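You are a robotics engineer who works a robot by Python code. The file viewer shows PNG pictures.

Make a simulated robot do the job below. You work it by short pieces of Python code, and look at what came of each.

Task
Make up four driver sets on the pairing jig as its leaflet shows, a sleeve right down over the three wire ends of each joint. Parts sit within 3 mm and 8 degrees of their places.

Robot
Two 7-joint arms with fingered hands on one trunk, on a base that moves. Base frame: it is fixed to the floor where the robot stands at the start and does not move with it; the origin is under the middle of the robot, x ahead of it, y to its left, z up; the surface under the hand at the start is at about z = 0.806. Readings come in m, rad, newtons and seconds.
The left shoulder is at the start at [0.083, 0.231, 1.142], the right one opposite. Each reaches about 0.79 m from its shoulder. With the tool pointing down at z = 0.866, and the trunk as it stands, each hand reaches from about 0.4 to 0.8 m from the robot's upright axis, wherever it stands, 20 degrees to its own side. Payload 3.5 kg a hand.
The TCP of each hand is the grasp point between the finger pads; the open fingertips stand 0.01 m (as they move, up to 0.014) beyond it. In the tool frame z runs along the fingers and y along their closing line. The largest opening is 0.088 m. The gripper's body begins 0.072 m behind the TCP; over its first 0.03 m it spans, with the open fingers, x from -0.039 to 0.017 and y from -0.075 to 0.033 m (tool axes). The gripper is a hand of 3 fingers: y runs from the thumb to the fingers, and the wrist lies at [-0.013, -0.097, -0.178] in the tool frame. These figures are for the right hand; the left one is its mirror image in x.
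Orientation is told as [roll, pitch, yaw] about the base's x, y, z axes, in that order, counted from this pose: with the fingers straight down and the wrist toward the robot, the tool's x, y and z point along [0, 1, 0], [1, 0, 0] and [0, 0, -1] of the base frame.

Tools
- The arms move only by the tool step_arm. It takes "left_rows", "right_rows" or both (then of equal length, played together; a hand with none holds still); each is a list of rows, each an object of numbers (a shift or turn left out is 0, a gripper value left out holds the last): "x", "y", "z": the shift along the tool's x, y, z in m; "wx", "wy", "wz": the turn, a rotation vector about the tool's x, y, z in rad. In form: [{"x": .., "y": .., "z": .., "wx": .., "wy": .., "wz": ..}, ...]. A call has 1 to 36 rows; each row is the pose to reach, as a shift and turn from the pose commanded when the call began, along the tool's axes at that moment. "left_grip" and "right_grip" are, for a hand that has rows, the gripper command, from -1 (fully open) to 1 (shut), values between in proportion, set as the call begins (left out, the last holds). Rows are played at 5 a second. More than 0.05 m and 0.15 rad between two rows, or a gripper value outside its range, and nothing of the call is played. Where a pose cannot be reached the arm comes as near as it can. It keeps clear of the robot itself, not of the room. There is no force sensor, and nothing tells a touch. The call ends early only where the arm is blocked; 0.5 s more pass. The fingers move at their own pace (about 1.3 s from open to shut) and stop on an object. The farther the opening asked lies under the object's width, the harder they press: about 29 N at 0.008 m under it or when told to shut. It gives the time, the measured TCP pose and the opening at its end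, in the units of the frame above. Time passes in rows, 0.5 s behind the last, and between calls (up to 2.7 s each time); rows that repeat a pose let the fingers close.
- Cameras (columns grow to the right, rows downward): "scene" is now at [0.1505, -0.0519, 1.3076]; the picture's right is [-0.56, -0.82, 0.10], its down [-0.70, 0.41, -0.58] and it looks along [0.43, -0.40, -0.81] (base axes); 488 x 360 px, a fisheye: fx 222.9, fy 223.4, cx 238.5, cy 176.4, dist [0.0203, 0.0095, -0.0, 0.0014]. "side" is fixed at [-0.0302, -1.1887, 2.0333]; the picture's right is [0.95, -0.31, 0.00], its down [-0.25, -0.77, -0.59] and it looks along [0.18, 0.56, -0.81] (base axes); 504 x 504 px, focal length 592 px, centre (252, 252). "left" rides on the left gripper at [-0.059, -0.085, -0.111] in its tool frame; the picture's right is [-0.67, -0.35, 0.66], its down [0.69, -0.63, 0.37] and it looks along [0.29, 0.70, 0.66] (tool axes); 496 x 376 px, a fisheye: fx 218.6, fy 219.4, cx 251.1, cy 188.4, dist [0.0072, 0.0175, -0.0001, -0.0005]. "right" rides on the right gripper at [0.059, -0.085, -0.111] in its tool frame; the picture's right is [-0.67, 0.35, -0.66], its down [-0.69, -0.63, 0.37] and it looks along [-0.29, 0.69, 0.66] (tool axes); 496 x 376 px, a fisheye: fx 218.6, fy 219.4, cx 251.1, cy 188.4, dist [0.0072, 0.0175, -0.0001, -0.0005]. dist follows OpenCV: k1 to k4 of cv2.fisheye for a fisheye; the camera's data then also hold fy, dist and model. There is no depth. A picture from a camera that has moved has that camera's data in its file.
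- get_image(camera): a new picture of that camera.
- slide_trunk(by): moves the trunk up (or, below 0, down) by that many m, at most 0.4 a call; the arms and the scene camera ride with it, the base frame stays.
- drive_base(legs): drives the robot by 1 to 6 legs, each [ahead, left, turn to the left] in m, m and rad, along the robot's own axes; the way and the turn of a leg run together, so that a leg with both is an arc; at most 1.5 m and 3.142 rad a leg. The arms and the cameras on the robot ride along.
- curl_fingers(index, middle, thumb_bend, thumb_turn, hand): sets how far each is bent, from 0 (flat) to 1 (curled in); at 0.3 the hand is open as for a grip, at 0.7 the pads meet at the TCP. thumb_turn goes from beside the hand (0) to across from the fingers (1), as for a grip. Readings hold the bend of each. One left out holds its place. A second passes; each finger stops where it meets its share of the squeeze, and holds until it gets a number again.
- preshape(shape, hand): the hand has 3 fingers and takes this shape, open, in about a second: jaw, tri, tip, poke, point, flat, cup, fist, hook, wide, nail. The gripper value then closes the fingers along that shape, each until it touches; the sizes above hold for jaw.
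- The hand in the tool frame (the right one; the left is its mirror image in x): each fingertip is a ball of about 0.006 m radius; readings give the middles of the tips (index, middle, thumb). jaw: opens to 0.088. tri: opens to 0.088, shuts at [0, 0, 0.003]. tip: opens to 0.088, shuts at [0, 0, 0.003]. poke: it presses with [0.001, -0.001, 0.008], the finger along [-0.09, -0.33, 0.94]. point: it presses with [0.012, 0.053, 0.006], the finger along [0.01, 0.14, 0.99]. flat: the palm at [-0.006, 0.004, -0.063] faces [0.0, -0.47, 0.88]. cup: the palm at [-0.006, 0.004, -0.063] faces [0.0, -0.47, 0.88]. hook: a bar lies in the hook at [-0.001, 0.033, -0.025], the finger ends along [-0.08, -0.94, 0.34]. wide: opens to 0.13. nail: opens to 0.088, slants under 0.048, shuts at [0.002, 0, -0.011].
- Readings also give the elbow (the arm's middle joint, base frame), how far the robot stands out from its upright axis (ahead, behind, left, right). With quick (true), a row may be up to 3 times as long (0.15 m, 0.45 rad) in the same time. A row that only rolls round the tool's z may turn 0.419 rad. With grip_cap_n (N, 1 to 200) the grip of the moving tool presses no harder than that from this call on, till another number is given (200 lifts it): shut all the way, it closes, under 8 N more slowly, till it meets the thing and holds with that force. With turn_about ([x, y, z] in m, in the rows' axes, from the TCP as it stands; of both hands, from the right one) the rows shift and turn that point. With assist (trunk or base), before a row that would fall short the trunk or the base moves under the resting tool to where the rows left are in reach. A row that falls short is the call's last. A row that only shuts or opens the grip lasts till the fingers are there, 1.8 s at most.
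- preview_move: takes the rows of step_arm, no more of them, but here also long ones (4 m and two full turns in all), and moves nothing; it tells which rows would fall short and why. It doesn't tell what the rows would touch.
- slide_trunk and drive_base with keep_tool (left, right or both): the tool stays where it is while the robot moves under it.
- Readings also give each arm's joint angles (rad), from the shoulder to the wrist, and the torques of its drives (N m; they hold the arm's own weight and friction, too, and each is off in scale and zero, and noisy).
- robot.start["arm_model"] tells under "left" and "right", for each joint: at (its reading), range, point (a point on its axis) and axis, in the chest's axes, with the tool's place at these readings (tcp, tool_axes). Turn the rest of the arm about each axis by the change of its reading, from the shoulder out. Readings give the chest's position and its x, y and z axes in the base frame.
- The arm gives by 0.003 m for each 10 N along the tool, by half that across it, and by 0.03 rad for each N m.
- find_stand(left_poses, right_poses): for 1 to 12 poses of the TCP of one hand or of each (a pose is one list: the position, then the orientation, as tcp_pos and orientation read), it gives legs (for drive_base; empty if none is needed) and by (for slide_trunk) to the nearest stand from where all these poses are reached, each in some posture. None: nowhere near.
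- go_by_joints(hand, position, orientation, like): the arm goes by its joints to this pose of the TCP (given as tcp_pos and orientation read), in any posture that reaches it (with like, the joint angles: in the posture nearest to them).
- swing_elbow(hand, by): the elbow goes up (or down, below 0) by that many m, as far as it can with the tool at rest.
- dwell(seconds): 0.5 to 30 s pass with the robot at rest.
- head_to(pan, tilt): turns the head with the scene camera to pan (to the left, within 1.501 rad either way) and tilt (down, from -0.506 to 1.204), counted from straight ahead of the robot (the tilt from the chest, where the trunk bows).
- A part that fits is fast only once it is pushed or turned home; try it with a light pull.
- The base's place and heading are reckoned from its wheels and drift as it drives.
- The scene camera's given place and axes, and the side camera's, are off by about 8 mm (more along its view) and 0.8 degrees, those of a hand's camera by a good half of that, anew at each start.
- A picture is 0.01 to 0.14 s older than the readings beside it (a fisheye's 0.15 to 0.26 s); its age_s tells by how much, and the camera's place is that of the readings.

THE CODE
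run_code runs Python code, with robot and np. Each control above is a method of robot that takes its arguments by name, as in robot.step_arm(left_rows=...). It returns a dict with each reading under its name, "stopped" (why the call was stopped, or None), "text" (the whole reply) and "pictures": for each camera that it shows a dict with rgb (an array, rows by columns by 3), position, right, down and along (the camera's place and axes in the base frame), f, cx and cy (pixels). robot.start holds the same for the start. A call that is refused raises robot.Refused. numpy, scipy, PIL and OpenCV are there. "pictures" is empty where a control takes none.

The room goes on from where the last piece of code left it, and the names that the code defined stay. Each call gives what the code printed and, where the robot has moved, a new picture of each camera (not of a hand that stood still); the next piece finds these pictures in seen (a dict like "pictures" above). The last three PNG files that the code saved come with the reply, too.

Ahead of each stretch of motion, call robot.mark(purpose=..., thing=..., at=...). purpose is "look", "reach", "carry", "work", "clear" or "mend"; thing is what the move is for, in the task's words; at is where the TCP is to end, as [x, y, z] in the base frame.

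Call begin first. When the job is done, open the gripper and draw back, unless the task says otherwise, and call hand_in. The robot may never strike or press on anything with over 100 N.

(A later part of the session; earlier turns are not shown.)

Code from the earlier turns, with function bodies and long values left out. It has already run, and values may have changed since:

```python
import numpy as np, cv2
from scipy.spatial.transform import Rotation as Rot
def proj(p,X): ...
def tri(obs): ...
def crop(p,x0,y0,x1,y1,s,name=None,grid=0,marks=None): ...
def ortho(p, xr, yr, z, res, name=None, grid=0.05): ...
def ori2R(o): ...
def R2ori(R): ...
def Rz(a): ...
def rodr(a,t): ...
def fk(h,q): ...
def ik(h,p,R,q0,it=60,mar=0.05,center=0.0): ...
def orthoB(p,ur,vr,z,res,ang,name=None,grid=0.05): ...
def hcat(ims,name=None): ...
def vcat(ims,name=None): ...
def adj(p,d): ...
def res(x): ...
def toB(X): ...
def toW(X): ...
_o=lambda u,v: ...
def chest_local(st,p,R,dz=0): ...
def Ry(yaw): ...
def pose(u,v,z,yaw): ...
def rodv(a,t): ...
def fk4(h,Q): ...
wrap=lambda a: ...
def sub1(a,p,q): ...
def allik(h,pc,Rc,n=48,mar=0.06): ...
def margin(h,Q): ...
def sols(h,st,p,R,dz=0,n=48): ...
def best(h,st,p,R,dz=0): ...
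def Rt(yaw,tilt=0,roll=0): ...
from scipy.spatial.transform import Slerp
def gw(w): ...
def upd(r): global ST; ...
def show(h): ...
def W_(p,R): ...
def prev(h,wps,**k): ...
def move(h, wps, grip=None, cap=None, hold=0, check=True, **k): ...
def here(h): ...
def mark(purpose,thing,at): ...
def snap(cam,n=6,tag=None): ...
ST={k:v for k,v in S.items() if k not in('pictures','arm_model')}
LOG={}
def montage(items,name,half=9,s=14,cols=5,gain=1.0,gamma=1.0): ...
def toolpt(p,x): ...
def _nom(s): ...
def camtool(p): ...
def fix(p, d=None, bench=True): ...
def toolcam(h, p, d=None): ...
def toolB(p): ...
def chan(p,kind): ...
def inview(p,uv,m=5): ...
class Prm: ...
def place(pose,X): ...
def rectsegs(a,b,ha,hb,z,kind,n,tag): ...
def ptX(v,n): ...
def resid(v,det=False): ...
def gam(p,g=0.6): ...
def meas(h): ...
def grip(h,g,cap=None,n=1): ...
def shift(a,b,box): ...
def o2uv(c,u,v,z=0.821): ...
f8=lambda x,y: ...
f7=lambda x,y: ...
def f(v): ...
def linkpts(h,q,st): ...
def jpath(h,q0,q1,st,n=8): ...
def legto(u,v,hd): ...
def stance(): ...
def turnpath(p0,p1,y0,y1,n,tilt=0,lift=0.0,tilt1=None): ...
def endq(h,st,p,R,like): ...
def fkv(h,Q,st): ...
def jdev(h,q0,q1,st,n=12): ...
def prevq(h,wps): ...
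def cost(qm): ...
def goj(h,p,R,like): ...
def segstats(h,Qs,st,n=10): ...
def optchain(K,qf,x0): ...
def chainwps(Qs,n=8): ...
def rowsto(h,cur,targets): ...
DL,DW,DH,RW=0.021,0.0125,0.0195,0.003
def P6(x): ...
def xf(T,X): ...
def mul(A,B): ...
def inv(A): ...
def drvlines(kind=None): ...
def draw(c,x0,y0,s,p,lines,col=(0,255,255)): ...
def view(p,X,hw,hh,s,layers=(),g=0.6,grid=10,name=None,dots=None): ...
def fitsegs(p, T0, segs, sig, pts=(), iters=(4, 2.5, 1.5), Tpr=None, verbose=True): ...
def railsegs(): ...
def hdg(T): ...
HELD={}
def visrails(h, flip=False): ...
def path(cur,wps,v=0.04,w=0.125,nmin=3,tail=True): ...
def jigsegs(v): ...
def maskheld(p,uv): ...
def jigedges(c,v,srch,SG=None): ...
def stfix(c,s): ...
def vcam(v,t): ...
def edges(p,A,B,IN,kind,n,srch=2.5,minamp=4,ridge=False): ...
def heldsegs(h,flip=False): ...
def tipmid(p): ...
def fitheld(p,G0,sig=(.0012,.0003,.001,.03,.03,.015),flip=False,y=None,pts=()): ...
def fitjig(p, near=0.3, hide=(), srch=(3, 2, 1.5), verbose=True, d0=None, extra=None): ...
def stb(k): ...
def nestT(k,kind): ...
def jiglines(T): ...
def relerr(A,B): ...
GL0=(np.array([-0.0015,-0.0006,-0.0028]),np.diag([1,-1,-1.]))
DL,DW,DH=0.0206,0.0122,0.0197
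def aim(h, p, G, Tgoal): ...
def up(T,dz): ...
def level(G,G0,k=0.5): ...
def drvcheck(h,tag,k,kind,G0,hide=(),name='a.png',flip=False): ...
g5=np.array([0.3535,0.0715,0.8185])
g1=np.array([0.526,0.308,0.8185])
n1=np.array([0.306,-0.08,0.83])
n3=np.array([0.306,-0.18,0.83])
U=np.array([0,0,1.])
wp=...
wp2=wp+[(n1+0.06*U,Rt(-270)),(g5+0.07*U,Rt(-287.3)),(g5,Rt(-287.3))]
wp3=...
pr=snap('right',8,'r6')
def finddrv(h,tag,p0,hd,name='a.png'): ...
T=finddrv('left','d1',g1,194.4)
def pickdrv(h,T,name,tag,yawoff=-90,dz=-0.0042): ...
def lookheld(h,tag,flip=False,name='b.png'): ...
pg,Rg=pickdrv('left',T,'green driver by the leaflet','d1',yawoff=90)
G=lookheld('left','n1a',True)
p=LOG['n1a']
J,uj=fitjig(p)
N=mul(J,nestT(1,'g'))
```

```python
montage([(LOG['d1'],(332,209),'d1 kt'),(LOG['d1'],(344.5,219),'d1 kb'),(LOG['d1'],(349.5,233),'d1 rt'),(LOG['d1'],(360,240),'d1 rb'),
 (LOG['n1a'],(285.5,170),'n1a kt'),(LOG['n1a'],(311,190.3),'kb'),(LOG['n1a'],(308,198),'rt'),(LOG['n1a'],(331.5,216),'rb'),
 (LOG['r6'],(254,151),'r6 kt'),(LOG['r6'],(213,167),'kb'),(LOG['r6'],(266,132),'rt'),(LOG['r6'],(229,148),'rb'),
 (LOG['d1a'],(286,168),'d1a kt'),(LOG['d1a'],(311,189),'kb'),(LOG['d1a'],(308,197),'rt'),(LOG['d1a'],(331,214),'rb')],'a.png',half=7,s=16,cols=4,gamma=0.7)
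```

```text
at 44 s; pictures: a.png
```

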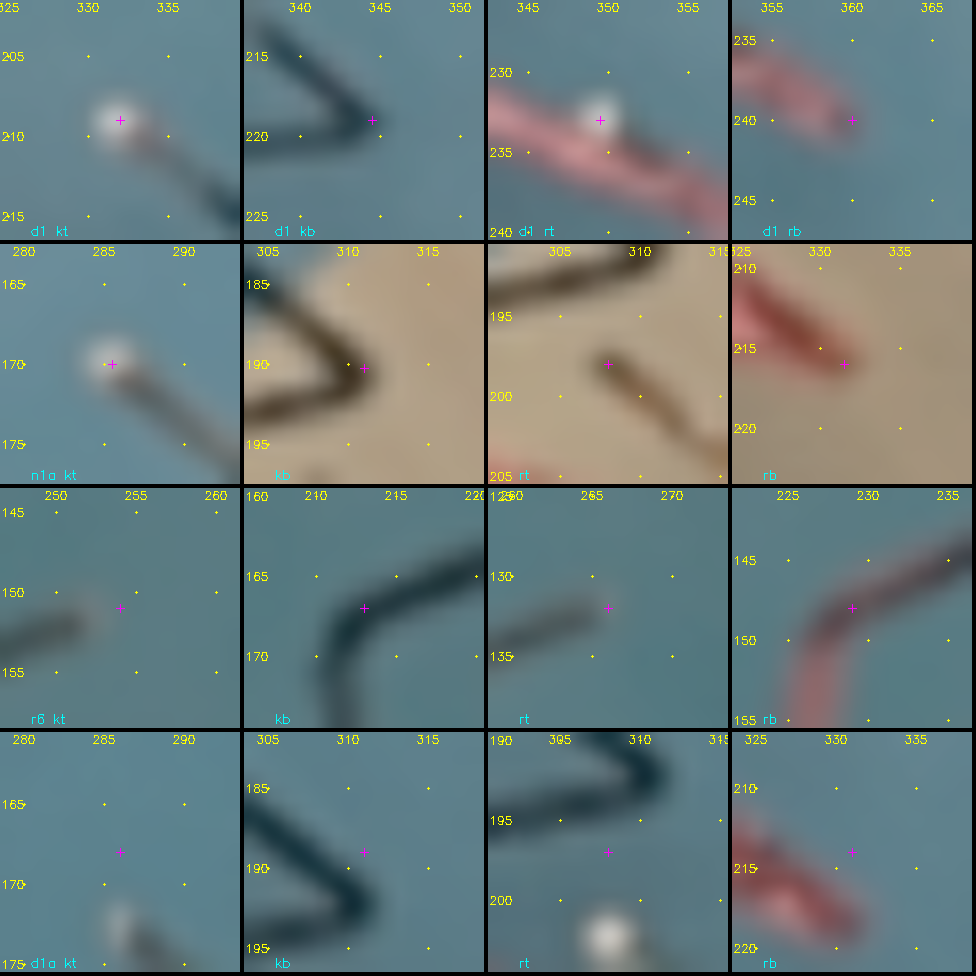

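```python
def incam(c,T):
    q=dict(c); Ti=inv(T); q['position']=xf(Ti,c['position'])
    for k in['right','down','along']: q[k]=Ti[1]@c[k]
    return q
W_obs={'d1':dict(kt=(331.8,209),kb=(344.3,219.5),rt=(349.5,232.8),rb=(360,240.3)),'d1a':dict(kt=(286,172.6),kb=(310.7,192.2),rt=(308,202.2),rb=(330.8,218.6)),
 'r3':dict(kt=(251,149),kb=(210,165.8),rb=(226.3,145)),'r2':dict(kt=(195.8,186.8),kb=(172.2,195.3),rb=(187.6,177.3))}
CC={}
for t in W_obs:
    c=fix(LOG[t]); c['mask']=False; left=t[0]=='d'
    T0=(np.array([0.5232,0.3103,0.8227]),Rz(np.radians(-166.9))) if left else (np.array([0.759,-0.2105,0.8227]),Rz(np.radians(167.2)))
    T_,_=fitsegs(c,T0,heldsegs('left' if left else 'right',left)+(railsegs()[:3] if t in('d1','r2') else []),[.005,.005,.0008,1e-4,1e-4,.03],iters=(5,3,2,1.5)); CC[t]=incam(c,T_)
for k in['kb','kt','rb','rt']:
    X,e=tri([(CC[t],o[k]) for t,o in W_obs.items() if k in o]); print(k,(X*1e3).round(1),[x.tolist() for x in e])
c=fix(LOG['r4']); c['mask']=False
O8={'r2':dict(kt=(89.1,120),rt=(117.2,149.6)),'r3':dict(kt=(113.8,33.4),rt=(152,77.9))}; C8={}
for t in O8:
    c=fix(LOG[t]); c['mask']=False; T_,_=fitsegs(c,(np.array([0.666,-0.2555,0.8227]),Rz(np.radians(85.9))),railsegs(),[.005,.005,.002,1e-4,1e-4,.03],iters=(6,4,2,1.5)); C8[t]=incam(c,T_)
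for k in['kt','rt']: print('orange',k,(tri([(C8[t],O8[t][k]) for t in O8])[0]*1e3).round(1))
```

```text
fit n 49 rms/sig 0.50 d(mm,deg) [-0.29  0.35  1.34  0.    0.   -0.2 ] sd [0.33 0.37 0.8  0.01 0.01 0.39]
fit n 35 rms/sig 0.65 d(mm,deg) [ 1.2   1.02 -0.9  -0.   -0.    0.63] sd [0.31 0.41 0.57 0.01 0.01 0.5 ]
fit n 29 rms/sig 0.81 d(mm,deg) [-1.03  1.26 -0.74 -0.   -0.   -0.61] sd [0.45 0.48 0.53 0.01 0.01 0.58]
fit n 45 rms/sig 0.56 d(mm,deg) [ 2.11  0.87  0.22  0.   -0.   -0.34] sd [0.38 0.26 0.56 0.01 0.01 0.37]
kb [43.1 -7.3 -5.4] [[0.23, 0.07], [0.01, -0.18], [0.23, -0.12], [-0.05, 0.34]]
kt [43.3 -7.8 25.4] [[0.3, 0.29], [-0.44, -0.31], [-0.09, -0.25], [-0.04, 0.24]]
rb [ 43.5 -31.1  -5.4] [[0.33, 0.14], [1.0, -1.08], [0.56, 0.94], [0.24, 0.22]]
rt [ 43.  -30.4  23.5] [[-0.27, 0.31], [0.37, -0.47]]
fit n 26 rms/sig 0.34 d(mm,deg) [ 2.63  1.43 -7.3   0.    0.   -0.03] sd [0.07 0.17 0.74 0.01 0.01 0.29]
fit n 28 rms/sig 0.40 d(mm,deg) [-0.02  1.61 -0.17 -0.    0.    0.12] sd [0.03 0.1  0.21 0.01 0.01 0.17]
orange kt [50.7 35.3 18.9]
orange rt [51.2  9.  18.5]
at 44 s; pictures: none, as the robot has not moved
```

```python
WP={'g':dict(kb=(.0433,-.0075,-.0054),kt=(.0433,-.0076,.0252),rb=(.0433,-.0311,-.0054),rt=(.0433,-.0309,.0247)),'o':dict(kb=(.0433,.0311,-.0054),kt=(.0433,.0311,.025),rb=(.0433,.0076,-.0054),rt=(.0433,.0076,.025))}
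WIRES={k:{n:[w[n+'b'],w[n+'t']] for n in'kr'} for k,w in WP.items()}
def railedges(s,x0,x1,n,outer=True):
    y=s*(DW-RW/2); S_=[((x0,s*(DW-RW-0.0001),0),(x1,s*(DW-RW-0.0001),0),(0,y,0),'B',n,0,5,0.35)]
    if outer: S_.append(((x0,s*(DW+0.0001),0),(x1,s*(DW+0.0001),0),(0,y,0),'B',n,0,6,0.5))
    return S_
def railsegs():
    return railedges(1,-DL,DL,10)+railedges(-1,-DL,DL,10)+[((x,y-0.001,0),(x,y+0.001,0),(0,y,0),'B',1,0,5,0.4) for x in(DL,-DL) for y in(DW-RW/2,RW/2-DW)]
def visrails(h,flip=False):
    e=(-1 if h=='left' else 1)*(-1 if flip else 1); s=-1 if flip else 1; y=DW-RW/2
    return railedges(-s,e*0.017,-e*0.015,10,False)+railedges(s,e*0.018,e*0.003,6,False)+[((e*DL,k*y-0.001,0),(e*DL,k*y+0.001,0),(0,k*y,0),'B',1,0,5,0.5) for k in(1,-1)]
for t in O8:
    c=fix(LOG[t]); c['mask']=False; T_,_=fitsegs(c,(np.array([0.666,-0.2548,0.8227]),Rz(np.radians(85.9))),railsegs(),[.005,.005,.002,1e-4,1e-4,.03],iters=(4,3,2,1.5)); C8[t]=incam(c,T_)
for k in['kt','rt']: print('orange',k,(tri([(C8[t],O8[t][k]) for t in O8])[0]*1e3).round(1))
for t,y_ in(('d6c',GL0),('n5a',GL0)): print(fitheld(LOG[t],GL0)[0][0].round(4))
p=LOG['n1a']; ob=dict(kt=(285.3,169.8),kb=(311,191),rt=(308,198),rb=(331.5,216.2))
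G,uv=fitheld(p,HELD['left'],flip=True,sig=(.0012,.0004,.0015,.03,.03,.03),y=0.0005,pts=[(WP['g'][k],np.array(u),0.5) for k,u in ob.items()]); print(G[0].round(4))
print(relerr(mul(toolB(p),G),N))
view(toolcam('left',p),G[0]+[-0.015,0,0.0],60,45,8,[([xf(G,l) for l in drvlines('g')],(0,255,255))],name='a.png',dots=uv)
```

```text
fit n 44 rms/sig 0.74 d(mm,deg) [ 2.19  0.83  1.09 -0.   -0.   -0.06] sd [0.06 0.14 0.49 0.01 0.01 0.24]
fit n 43 rms/sig 1.35 d(mm,deg) [-0.93  0.86  0.11 -0.    0.    0.07] sd [0.04 0.14 0.26 0.01 0.01 0.2 ]
orange kt [43.4 31.3 25.3]
orange rt [43.5  7.8 25.3]
fit n 31 rms/sig 0.47 d(mm,deg) [ 0.76 -0.16  0.71  0.9   0.6  -0.15] sd [0.2  0.27 0.35 0.49 0.69 0.53]
[-0.0007 -0.0008 -0.0021]
fit n 33 rms/sig 0.63 d(mm,deg) [ 1.81  0.03  2.2  -1.22  1.1  -0.13] sd [0.2  0.26 0.36 0.51 0.7  0.49]
[ 0.0003 -0.0006 -0.0006]
fit n 39 rms/sig 1.00 d(mm,deg) [ 0.19  0.34  1.03  0.06  0.6  -1.73] sd [0.18 0.35 0.44 0.4  0.32 0.31]
[ 0.0005  0.0008 -0.0026]
[-1.15  0.34 39.5  -0.26  0.58  1.37]
at 44 s; pictures: a.png
```

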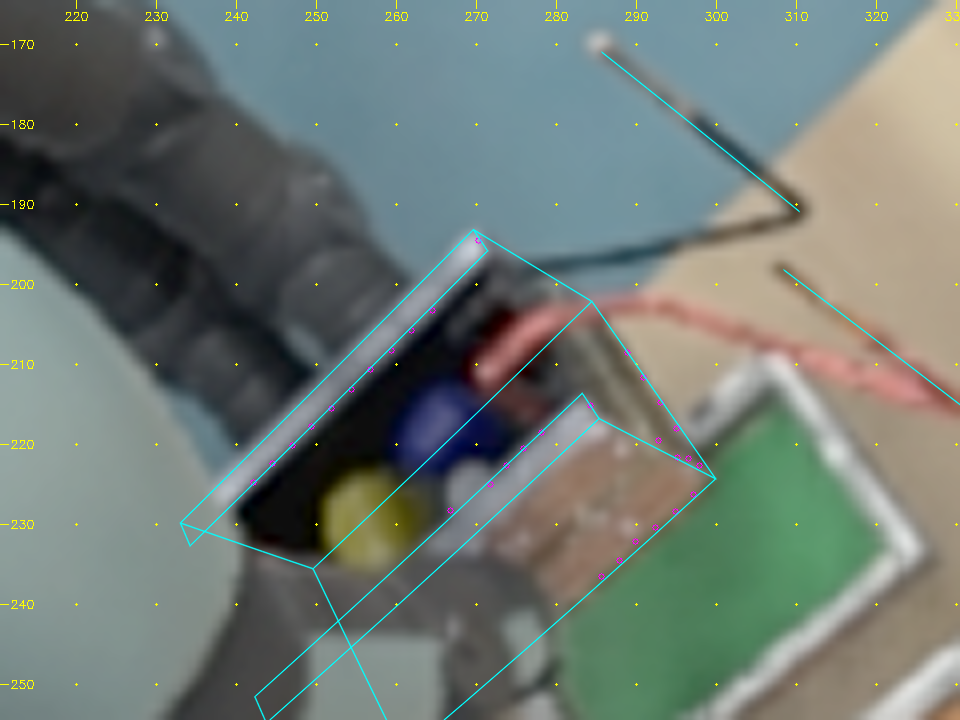

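```python
WP={'g':dict(kb=(.0434,-.0077,-.0054),kt=(.0434,-.0077,.0253),rb=(.0434,-.0312,-.0054),rt=(.0434,-.0312,.0253)),'o':dict(kb=(.0434,.0312,-.0054),kt=(.0434,.0312,.0253),rb=(.0434,.0077,-.0054),rt=(.0434,.0077,.0253))}
WIRES={k:{n:[w[n+'b'],w[n+'t']] for n in'kr'} for k,w in WP.items()}
FILLED=[(3,'g')]
def hidelist(extra=()): return tuple((k-1)*3+(0 if kd=='g' else 1) for k,kd in list(FILLED)+list(extra))
def inhandbox(h): return (254,212,280,232) if h=='left' else (228,200,258,232)
def seatdrv(h,k,kind,G,p,tag,zend=-0.0005):
    J,uj=fitjig(p,hide=hidelist()); N=mul(J,nestT(k,kind)); tg=aim(h,p,G,up(N,0.0095))
    move(h,[(tg[0]+[0,0,0.008],tg[1]),tg],v=0.014)
    q=snap(h,12,tag+'b'); q['held']=True; J,uj=fitjig(q,hide=hidelist([(k,kind)]),d0=J); N=mul(J,nestT(k,kind)); sh=shift(p['rgb'],q['rgb'],inhandbox(h)); e=relerr(mul(toolB(q),G),N); print('above',e,'slip px',sh)
    if np.abs(e[:2]).max()>2.5 or sh is None or np.abs(sh[0]).max()>1.2: raise RuntimeError('check')
    tg=aim(h,q,G,up(N,zend)); move(h,[(tg[0]+[0,0,0.0075],tg[1]),tg],v=0.005)
    s=snap(h,12,tag+'c'); s['held']=True; J,uj=fitjig(s,hide=hidelist([(k,kind)]),d0=J); N=mul(J,nestT(k,kind)); print('down',relerr(mul(toolB(s),G),N),'slip px',shift(q['rgb'],s['rgb'],inhandbox(h)))
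    view(fix(s),N[0]+[0.008,0,-0.005],62,48,8,[([xf(N,l) for l in drvlines(kind)],(0,255,255))],name='a.png')
    return s,J,N
s,J,N=seatdrv('left',1,'g',G,p,'n1')
```

```text
jig n 172 mad 0.29 d [ 0.72  2.04 -2.2  -0.12 -0.12  0.15] sd [0.05 0.04 0.2  0.13 0.08 0.04]
left bench [ 0.3049 -0.0787  0.8371] rpy [-0.6 -0.1 88.4] open 0.0223 q [1.75, 0.22, -1.64, 1.67, 2.5, -2.34, -2.07] elb [0.32 0.09 1.12]
jig n 125 mad 0.30 d [-1.3  -0.82 -2.25 -0.31 -0.18 -0.12] sd [0.05 0.05 0.15 0.08 0.07 0.04]
above [2.300e-01 1.540e+00 1.152e+01 4.800e-01 2.600e-01 1.000e-02] slip px (array([-0.03,  0.08], dtype=float32), 0.985)
left bench [ 0.306  -0.08    0.8279] rpy [-0.9  0.5 88.3] open 0.0234 q [1.72, 0.22, -1.64, 1.66, 2.46, -2.34, -2.07] elb [0.32 0.09 1.11]
jig n 119 mad 0.33 d [0.73 0.4  1.02 0.14 0.11 0.17] sd [0.05 0.05 0.14 0.07 0.07 0.04]
down [ 0.5  -0.09  1.25 -0.27 -0.07 -0.29] slip px (array([-0.51, -1.1 ], dtype=float32), 0.933)
at 46 s; pictures: scene, left, side, a.png
```

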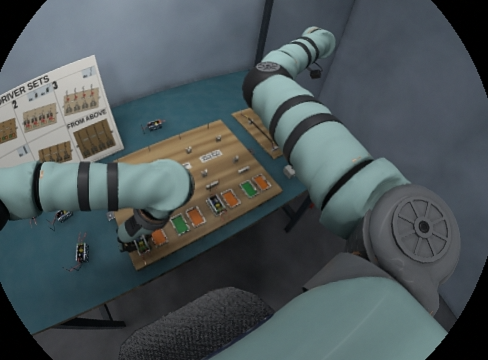

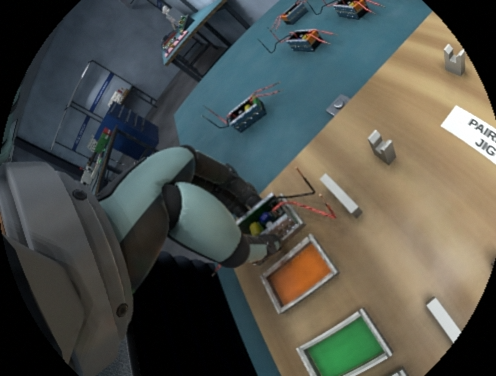

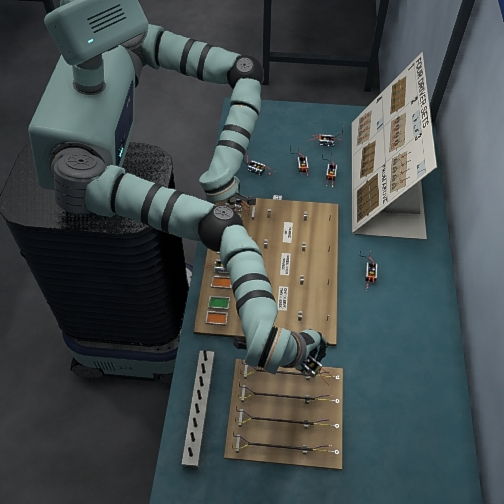

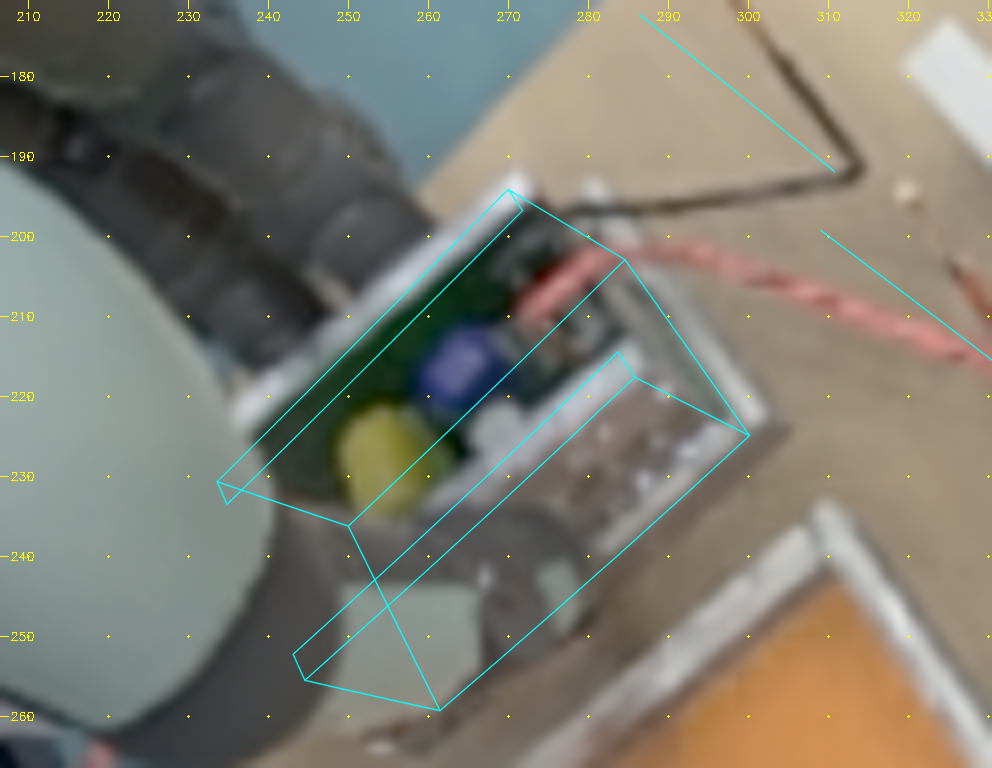

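```python
c=fix(s); view(c,N[0]+[0.008,-0.02,-0.005],95,95,6,[(jiglines(J),(255,128,0))],name='a.png',g=0.8)
montage([(s,(296,167),'kt'),(s,(314,191.5),'kb'),(s,(319.5,194.5),'rt'),(s,(334,217.5),'rb')],'b.png',half=7,s=16,cols=4,gamma=0.7)
ortho(gam(c,0.9),(0.25,0.37),(-0.21,-0.05),J[0][2]+0.0066,0.00014,'c.png',grid=0.01); print(N[0],J[0],c['position'])
```

```text
[ 0.30496156 -0.07908815  0.82920243] [ 0.45676414 -0.2496133   0.81087139] [ 0.36047689 -0.16917468  0.94548766]
at 46 s; pictures: a.png, b.png, c.png
```

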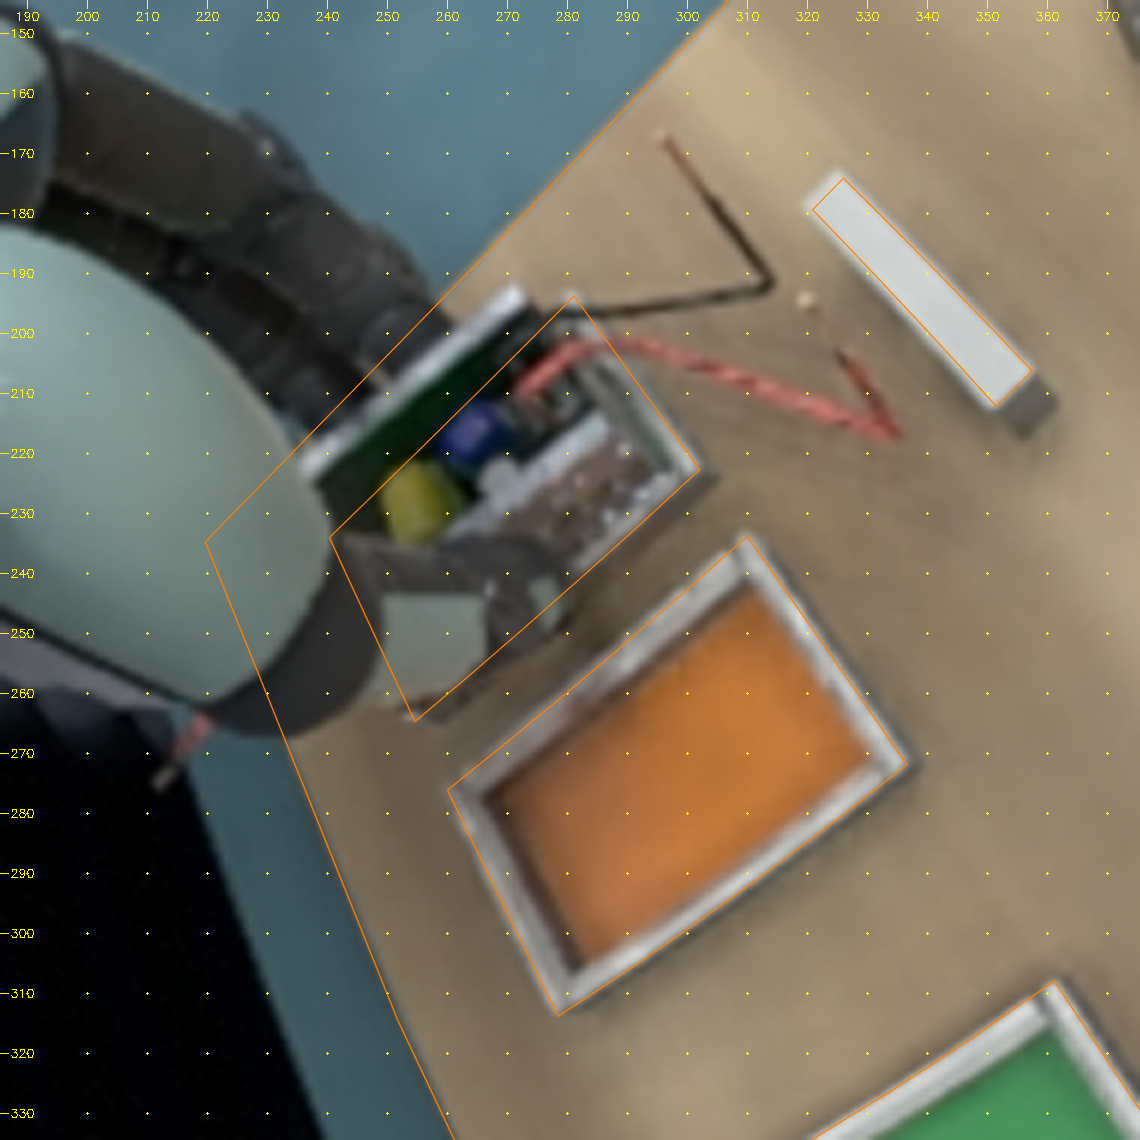

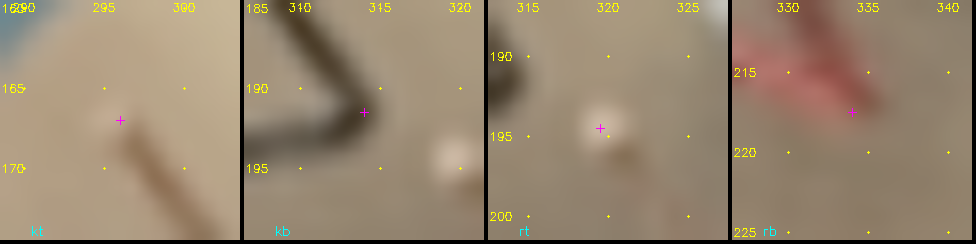

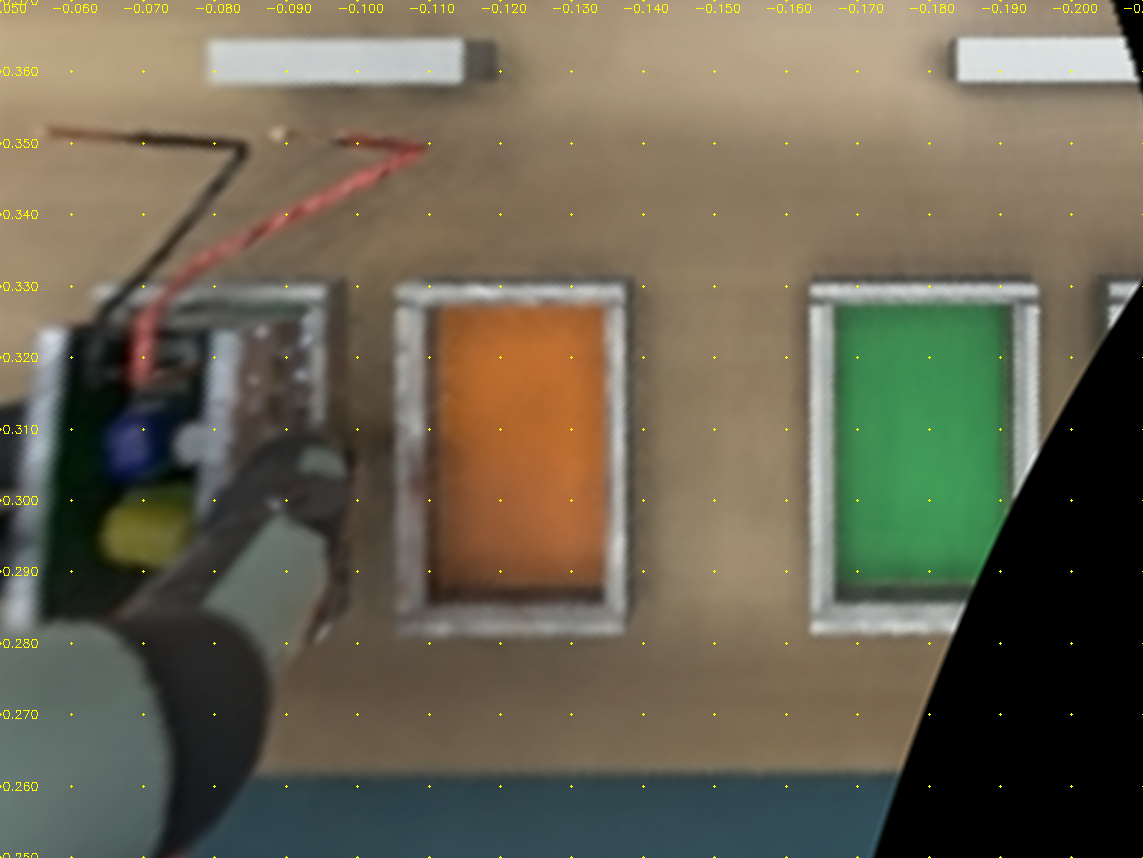

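```python
ob=dict(kt=(295.5,166.6),kb=(314.2,191.8),rt=(319.6,194.3),rb=(334.8,217))
G2,uv=fitheld(s,G,flip=True,sig=(.002,.0006,.003,.05,.3,.05),y=0.0005,pts=[(WP['g'][k],np.array(u),0.4) for k,u in ob.items()])
J,uj=fitjig(s,hide=hidelist([(1,'g')])); N=mul(J,nestT(1,'g')); Tw=mul(toolB(s),G2); print(G2[0].round(4),relerr(Tw,N))
for nm,X in dict(front_l=(DL,DW,-DH),front_r=(DL,-DW,-DH),back_l=(-DL,DW,-DH),back_r=(-DL,-DW,-DH)).items(): print(nm,((xf(inv(N),xf(Tw,X))+[0,0,DH])*1e3).round(1))
view(toolcam('left',s),G2[0]+[-0.015,0,0.0],60,45,8,[([xf(G2,l) for l in drvlines('g')],(0,255,255))],name='a.png',dots=uv)
print(ST['left_fingertips'],ST['left_joint torques'],LOG['n1b']['st']['left_joint torques'])
```

```text
fit n 38 rms/sig 0.92 d(mm,deg) [-2.76 -1.2  -4.03 -0.01  6.8   0.5 ] sd [0.19 0.44 0.55 0.36 0.31 0.29]
jig n 119 mad 0.29 d [ 0.15  1.61 -3.36 -0.26 -0.16  0.2 ] sd [0.06 0.05 0.14 0.07 0.07 0.04]
[-0.0023 -0.0007 -0.0066] [ 3.15 -1.68  5.26 -0.12  6.7  -0.81]
front_l [21.5 10.2  3. ]
front_r [ 21.1 -14.2   3. ]
back_l [-19.4  10.8   7.8]
back_r [-19.8 -13.6   7.8]
[[-0.0051, 0.0174, 0.0023], [0.0092, 0.0172, 0.0028], [-0.0011, -0.0156, 0.0014]] [8.87, 1.11, 5.53, 0.33, 0.46, 1.05, -0.06] [12.9, 2.41, 8.17, 0.1, -0.02, -0.2, 0.08]
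at 46 s; pictures: a.png
```

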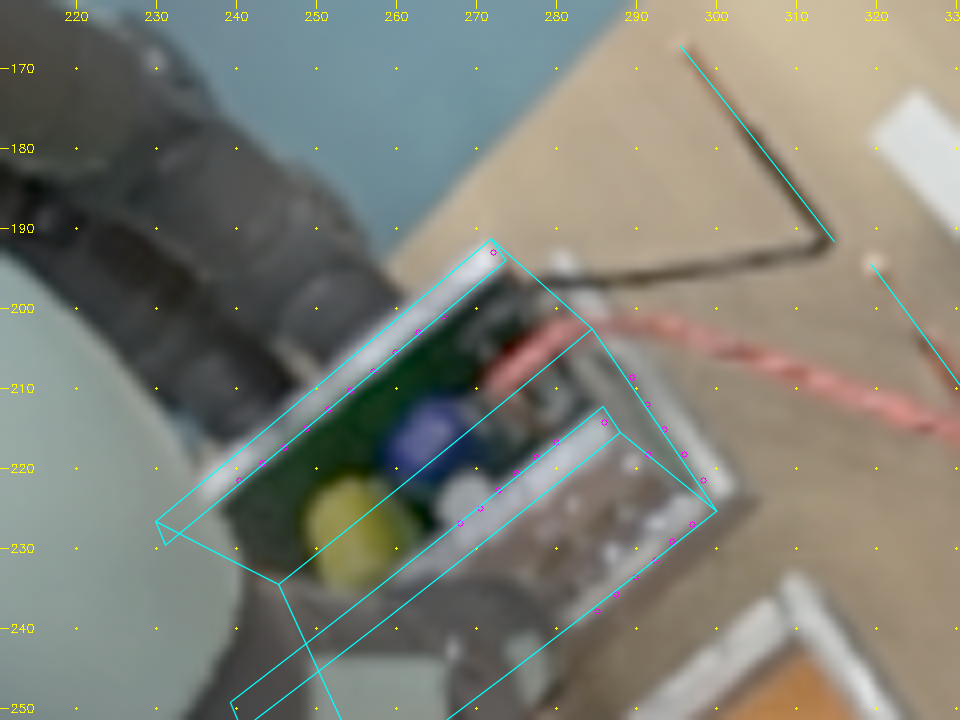

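```python
def fitheld2(p,G0,kind,ob,flip,sig,y=None):
    q=toolcam(p['cam'],p); q['mask']=False; G0=(np.array([G0[0][0],tipmid(p) if y is None else y,G0[0][2]]),G0[1])
    return fitsegs(q,G0,visrails(p['cam'],flip),list(sig),iters=(3,2,1.5),pts=[(WP[kind][k],np.array(u),0.4) for k,u in ob.items()])
def corners(Tw,N):
    print({nm:((xf(inv(N),xf(Tw,X))+[0,0,DH])*1e3).round(1).tolist() for nm,X in dict(fl=(DL,DW,-DH),fr=(DL,-DW,-DH),bl=(-DL,DW,-DH),br=(-DL,-DW,-DH)).items()})
for sy in(0.0002,0.002):
    G2,uv=fitheld2(s,G2,'g',ob,True,(.004,sy,.005,.05,.3,.05)); Tw=mul(toolB(s),G2); print(G2[0].round(4),relerr(Tw,N)); corners(Tw,N)
ob0=dict(kt=(285.3,169.8),kb=(311,191),rt=(308,198),rb=(331.5,216.2))
for sy in(0.0002,0.002): print('before',fitheld2(LOG['n1a'],G,'g',ob0,True,(.004,sy,.005,.05,.3,.05))[0][0].round(4))
hcat([crop(gam(x,0.7),255,180,315,245,11,grid=10) for x in(LOG['n1b'],s)],'a.png')
```

```text
fit n 26 rms/sig 0.99 d(mm,deg) [ 0.67 -0.39  1.36 -0.33  0.9  -0.38] sd [0.21 0.35 0.46 0.45 0.41 0.31]
[-0.0016  0.0005 -0.0052] [ 2.55 -0.5   3.88  0.23  7.59 -0.38]
{'fl': [20.4, 11.7, 1.4], 'fr': [20.3, -12.7, 1.3], 'bl': [-20.4, 11.9, 6.8], 'br': [-20.6, -12.5, 6.7]}
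fit n 26 rms/sig 0.57 d(mm,deg) [-0.34 -2.12 -2.17  0.33 -0.15 -0.15] sd [0.21 0.54 0.68 0.4  0.38 0.28]
[-0.002  -0.0013 -0.0074] [ 2.8  -2.24  6.07 -0.11  7.46 -0.28]
{'fl': [20.7, 9.8, 3.5], 'fr': [20.6, -14.6, 3.6], 'bl': [-20.1, 10.0, 8.9], 'br': [-20.2, -14.4, 8.9]}
fit n 25 rms/sig 0.69 d(mm,deg) [-0.21 -0.14 -0.25  0.77 -0.04  0.44] sd [0.21 0.22 0.29 0.38 0.36 0.3 ]
before [ 0.0003  0.0006 -0.0028]
fit n 25 rms/sig 0.51 d(mm,deg) [-0.42 -1.23 -1.54  0.87 -0.09  0.27] sd [0.23 0.54 0.66 0.37 0.34 0.29]
before [ 0.0001 -0.0005 -0.0041]
at 46 s; pictures: a.png
```

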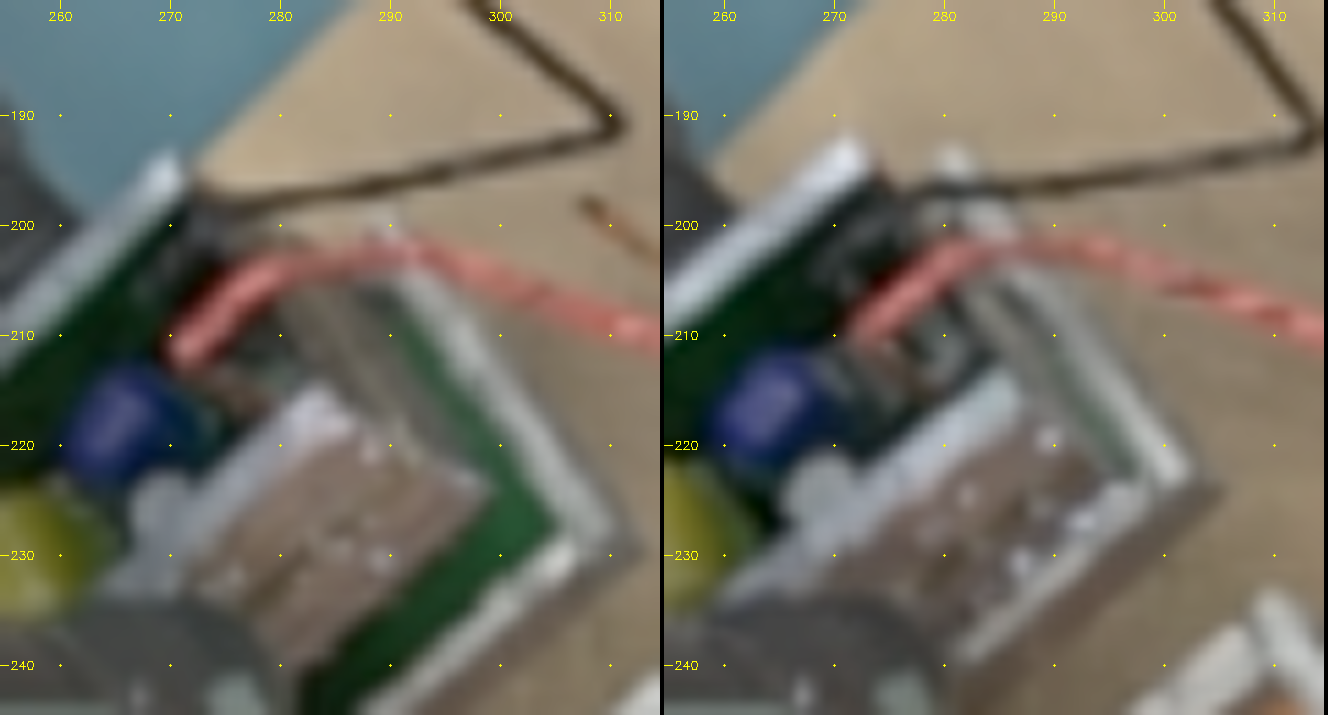

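```python
G2,uv=fitheld2(s,(np.array([-0.0016,0.0005,-0.0052]),G2[1]),'g',ob,True,(.004,.0002,.005,.02,.3,.05)); Tw=mul(toolB(s),G2)
piv=xf(Tw,(DL,0,-DH)); pl=np.array([DL,0,-DH])
def drvat(pivot,R): return (pivot-R@pl,R)
lift=np.array([0,0,0.0045]); a1=piv+lift; a2=a1+[0.0015,0.0003,0]
Rh=Slerp([0,1],Rot.from_matrix([Tw[1],N[1]]))(0.5).as_matrix()
wp=[aim('left',s,G2,drvat(a1,Tw[1])),aim('left',s,G2,drvat(a2,Tw[1])),aim('left',s,G2,drvat(a2,Rh)),aim('left',s,G2,drvat(a2,N[1]))]
mark('mend','green driver in the first nest',wp[-1][0])
r=move('left',wp,v=0.0025,w=0.04)
s2=snap('left',12,'n1d'); s2['held']=True; J,uj=fitjig(s2,hide=hidelist([(1,'g')])); N=mul(J,nestT(1,'g')); print(relerr(mul(toolB(s2),G2),N),shift(s['rgb'],s2['rgb'],inhandbox('left')),ST['left_joint torques'])
corners(mul(toolB(s2),G2),N)
view(fix(s2),N[0]+[0.012,0,0],62,48,8,[([xf(mul(toolB(s2),G2),l) for l in drvlines('g')],(0,255,255))],name='a.png')
```

```text
fit n 26 rms/sig 0.98 d(mm,deg) [-0.01 -0.37 -0.03 -0.29  0.16  0.15] sd [0.2  0.34 0.45 0.42 0.41 0.3 ]
left bench [ 0.3035 -0.0807  0.8281] rpy [-8.2  0.2 88.9] open 0.0234 q [1.76, 0.19, -1.68, 1.72, 2.4, -2.3, -1.96] elb [0.32 0.08 1.12]
jig n 126 mad 0.29 d [-0.98  0.65 -2.62 -0.21 -0.11  0.14] sd [0.05 0.06 0.14 0.07 0.06 0.04]
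[ 0.55 -0.11  3.48  0.22  0.22  0.25] (array([0.58, 0.41], dtype=float32), 0.971) [10.04, 0.52, 6.77, 0.58, 0.67, 1.19, -0.06]
{'fl': [21.0, 12.3, 3.4], 'fr': [21.1, -12.1, 3.4], 'bl': [-20.2, 12.1, 3.6], 'br': [-20.1, -12.3, 3.5]}
at 48 s; pictures: scene, left, side, a.png
```

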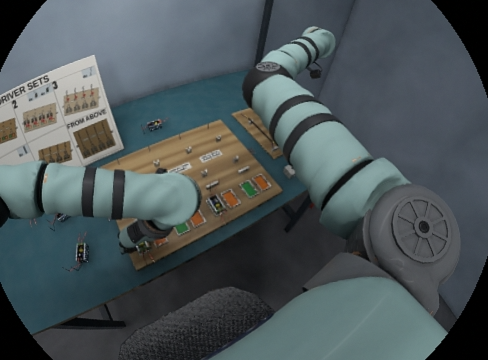

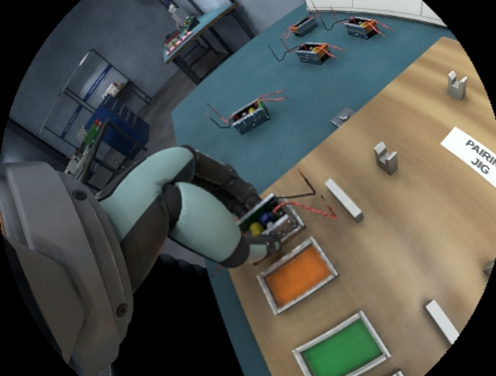

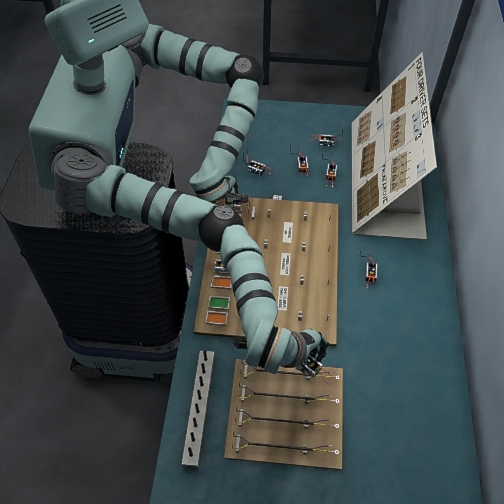

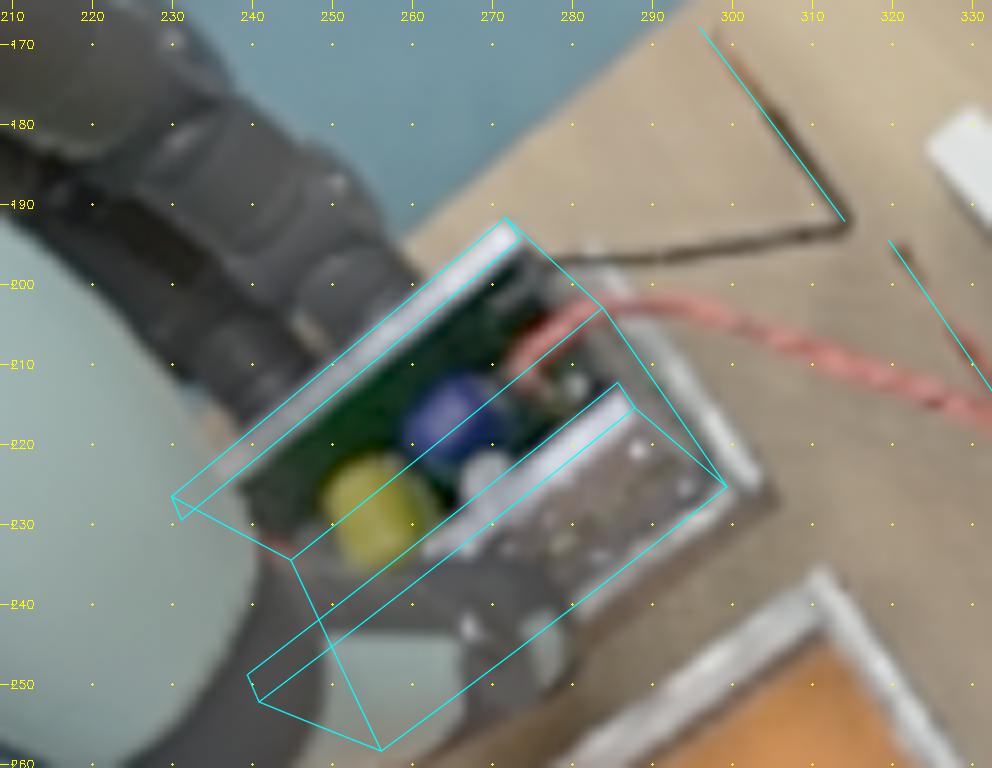

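```python
pg,Rg=here('left'); mark('clear','green driver in the first nest',pg+[0,0,0.05])
grip('left',gw(0.034))
s3=snap('left',12,'n1e'); J,uj=fitjig(s3,hide=hidelist([(1,'g')])); N=mul(J,nestT(1,'g'))
view(fix(s3),N[0]+[0.012,0,0],62,48,8,[([xf(N,l) for l in drvlines('g')],(0,255,255))],name='a.png'); print(ST['left_joint torques'])
```

```text
left bench [ 0.3043 -0.0812  0.8277] rpy [-8.2  0.3 88.9] open 0.0353 q [1.75, 0.19, -1.68, 1.72, 2.39, -2.3, -1.96] elb [0.32 0.09 1.11]
[[-0.0044, 0.0218, 0.0032], [0.009, 0.0234, 0.0022], [0.0003, -0.0223, 0.0015]]
jig n 126 mad 0.27 d [ 0.1   0.27 -0.74 -0.23 -0.22  0.1 ] sd [0.05 0.06 0.13 0.07 0.06 0.04]
[12.64, 2.31, 7.87, 0.04, -0.02, -0.22, 0.07]
at 49 s; pictures: scene, left, side, a.png
```

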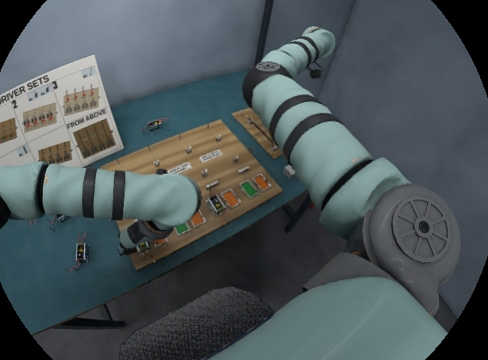

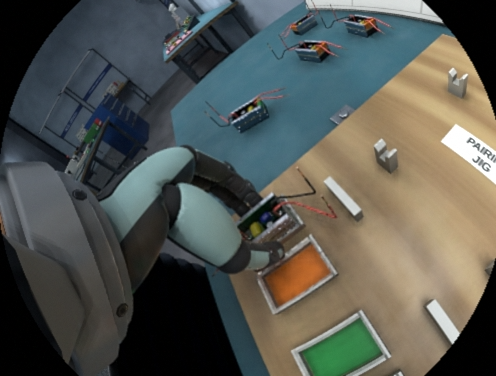

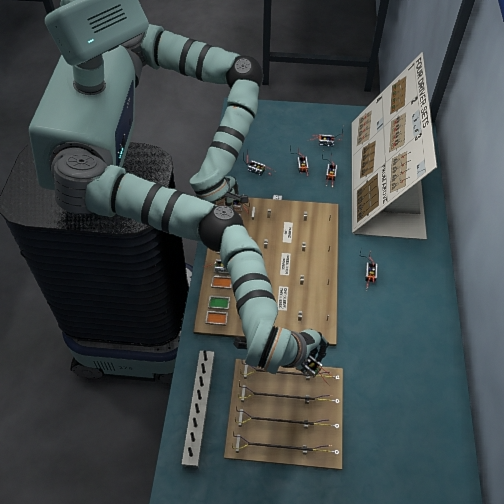

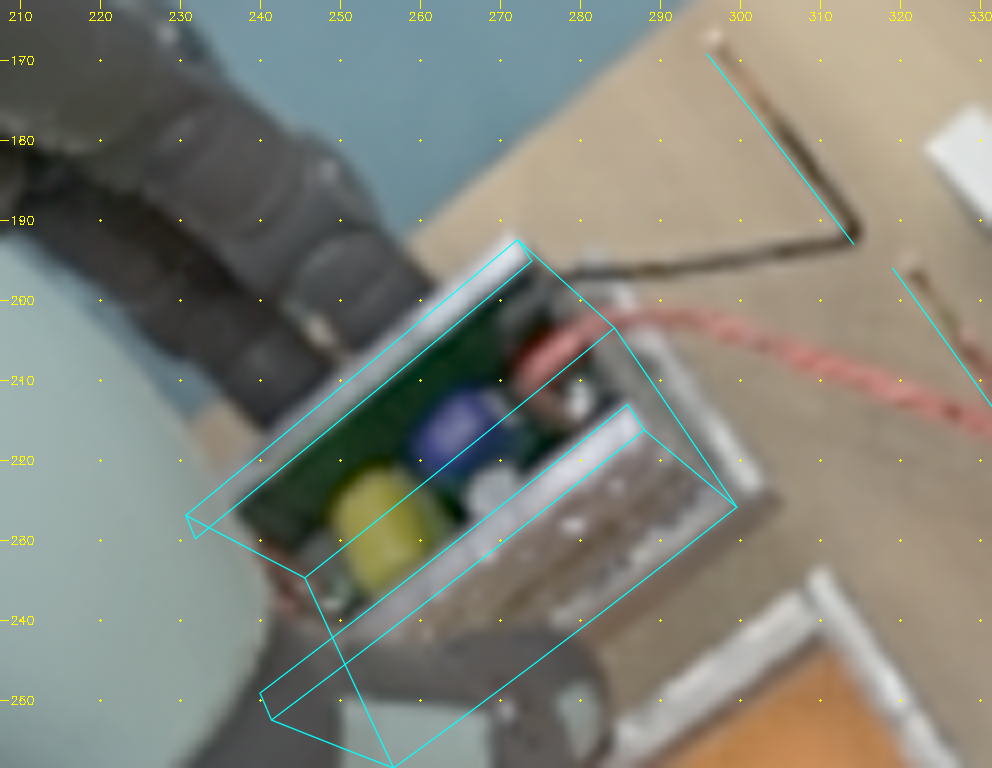

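```python
r=move('left',[(pg+[0.002,0,0.03],Rg),(pg+[0.004,0.02,0.058],Rt(86))],v=0.028)
s4=snap('left',12,'n1f'); J4,uj=fitjig(s4,hide=hidelist([(1,'g')])); N4=mul(J4,nestT(1,'g'))
view(fix(s4),N4[0]+[0.015,0,0],62,48,8,[([xf(N4,l) for l in drvlines('g')],(0,255,255))],name='a.png')
c3_=incam(fix(s3),N); c4_=incam(fix(s4),N4)
montage([(c,proj(c,np.array(WP['g'][k])),k) for c in(c3_,c4_) for k in['kt','kb','rt','rb']],'b.png',half=7,s=16,cols=4,gamma=0.7)
```

```text
left bench [ 0.3066 -0.0604  0.8864] rpy [-0.2  0.2 85.9] open 0.0318 q [1.87, 0.34, -1.61, 1.8, 2.59, -2.34, -2.09] elb [0.32 0.11 1.16]
jig n 157 mad 0.23 d [-0.43  1.09 -1.93 -0.09 -0.11  0.13] sd [0.07 0.05 0.24 0.13 0.1  0.04]
at 51 s; pictures: scene, left, side, a.png, b.png
```

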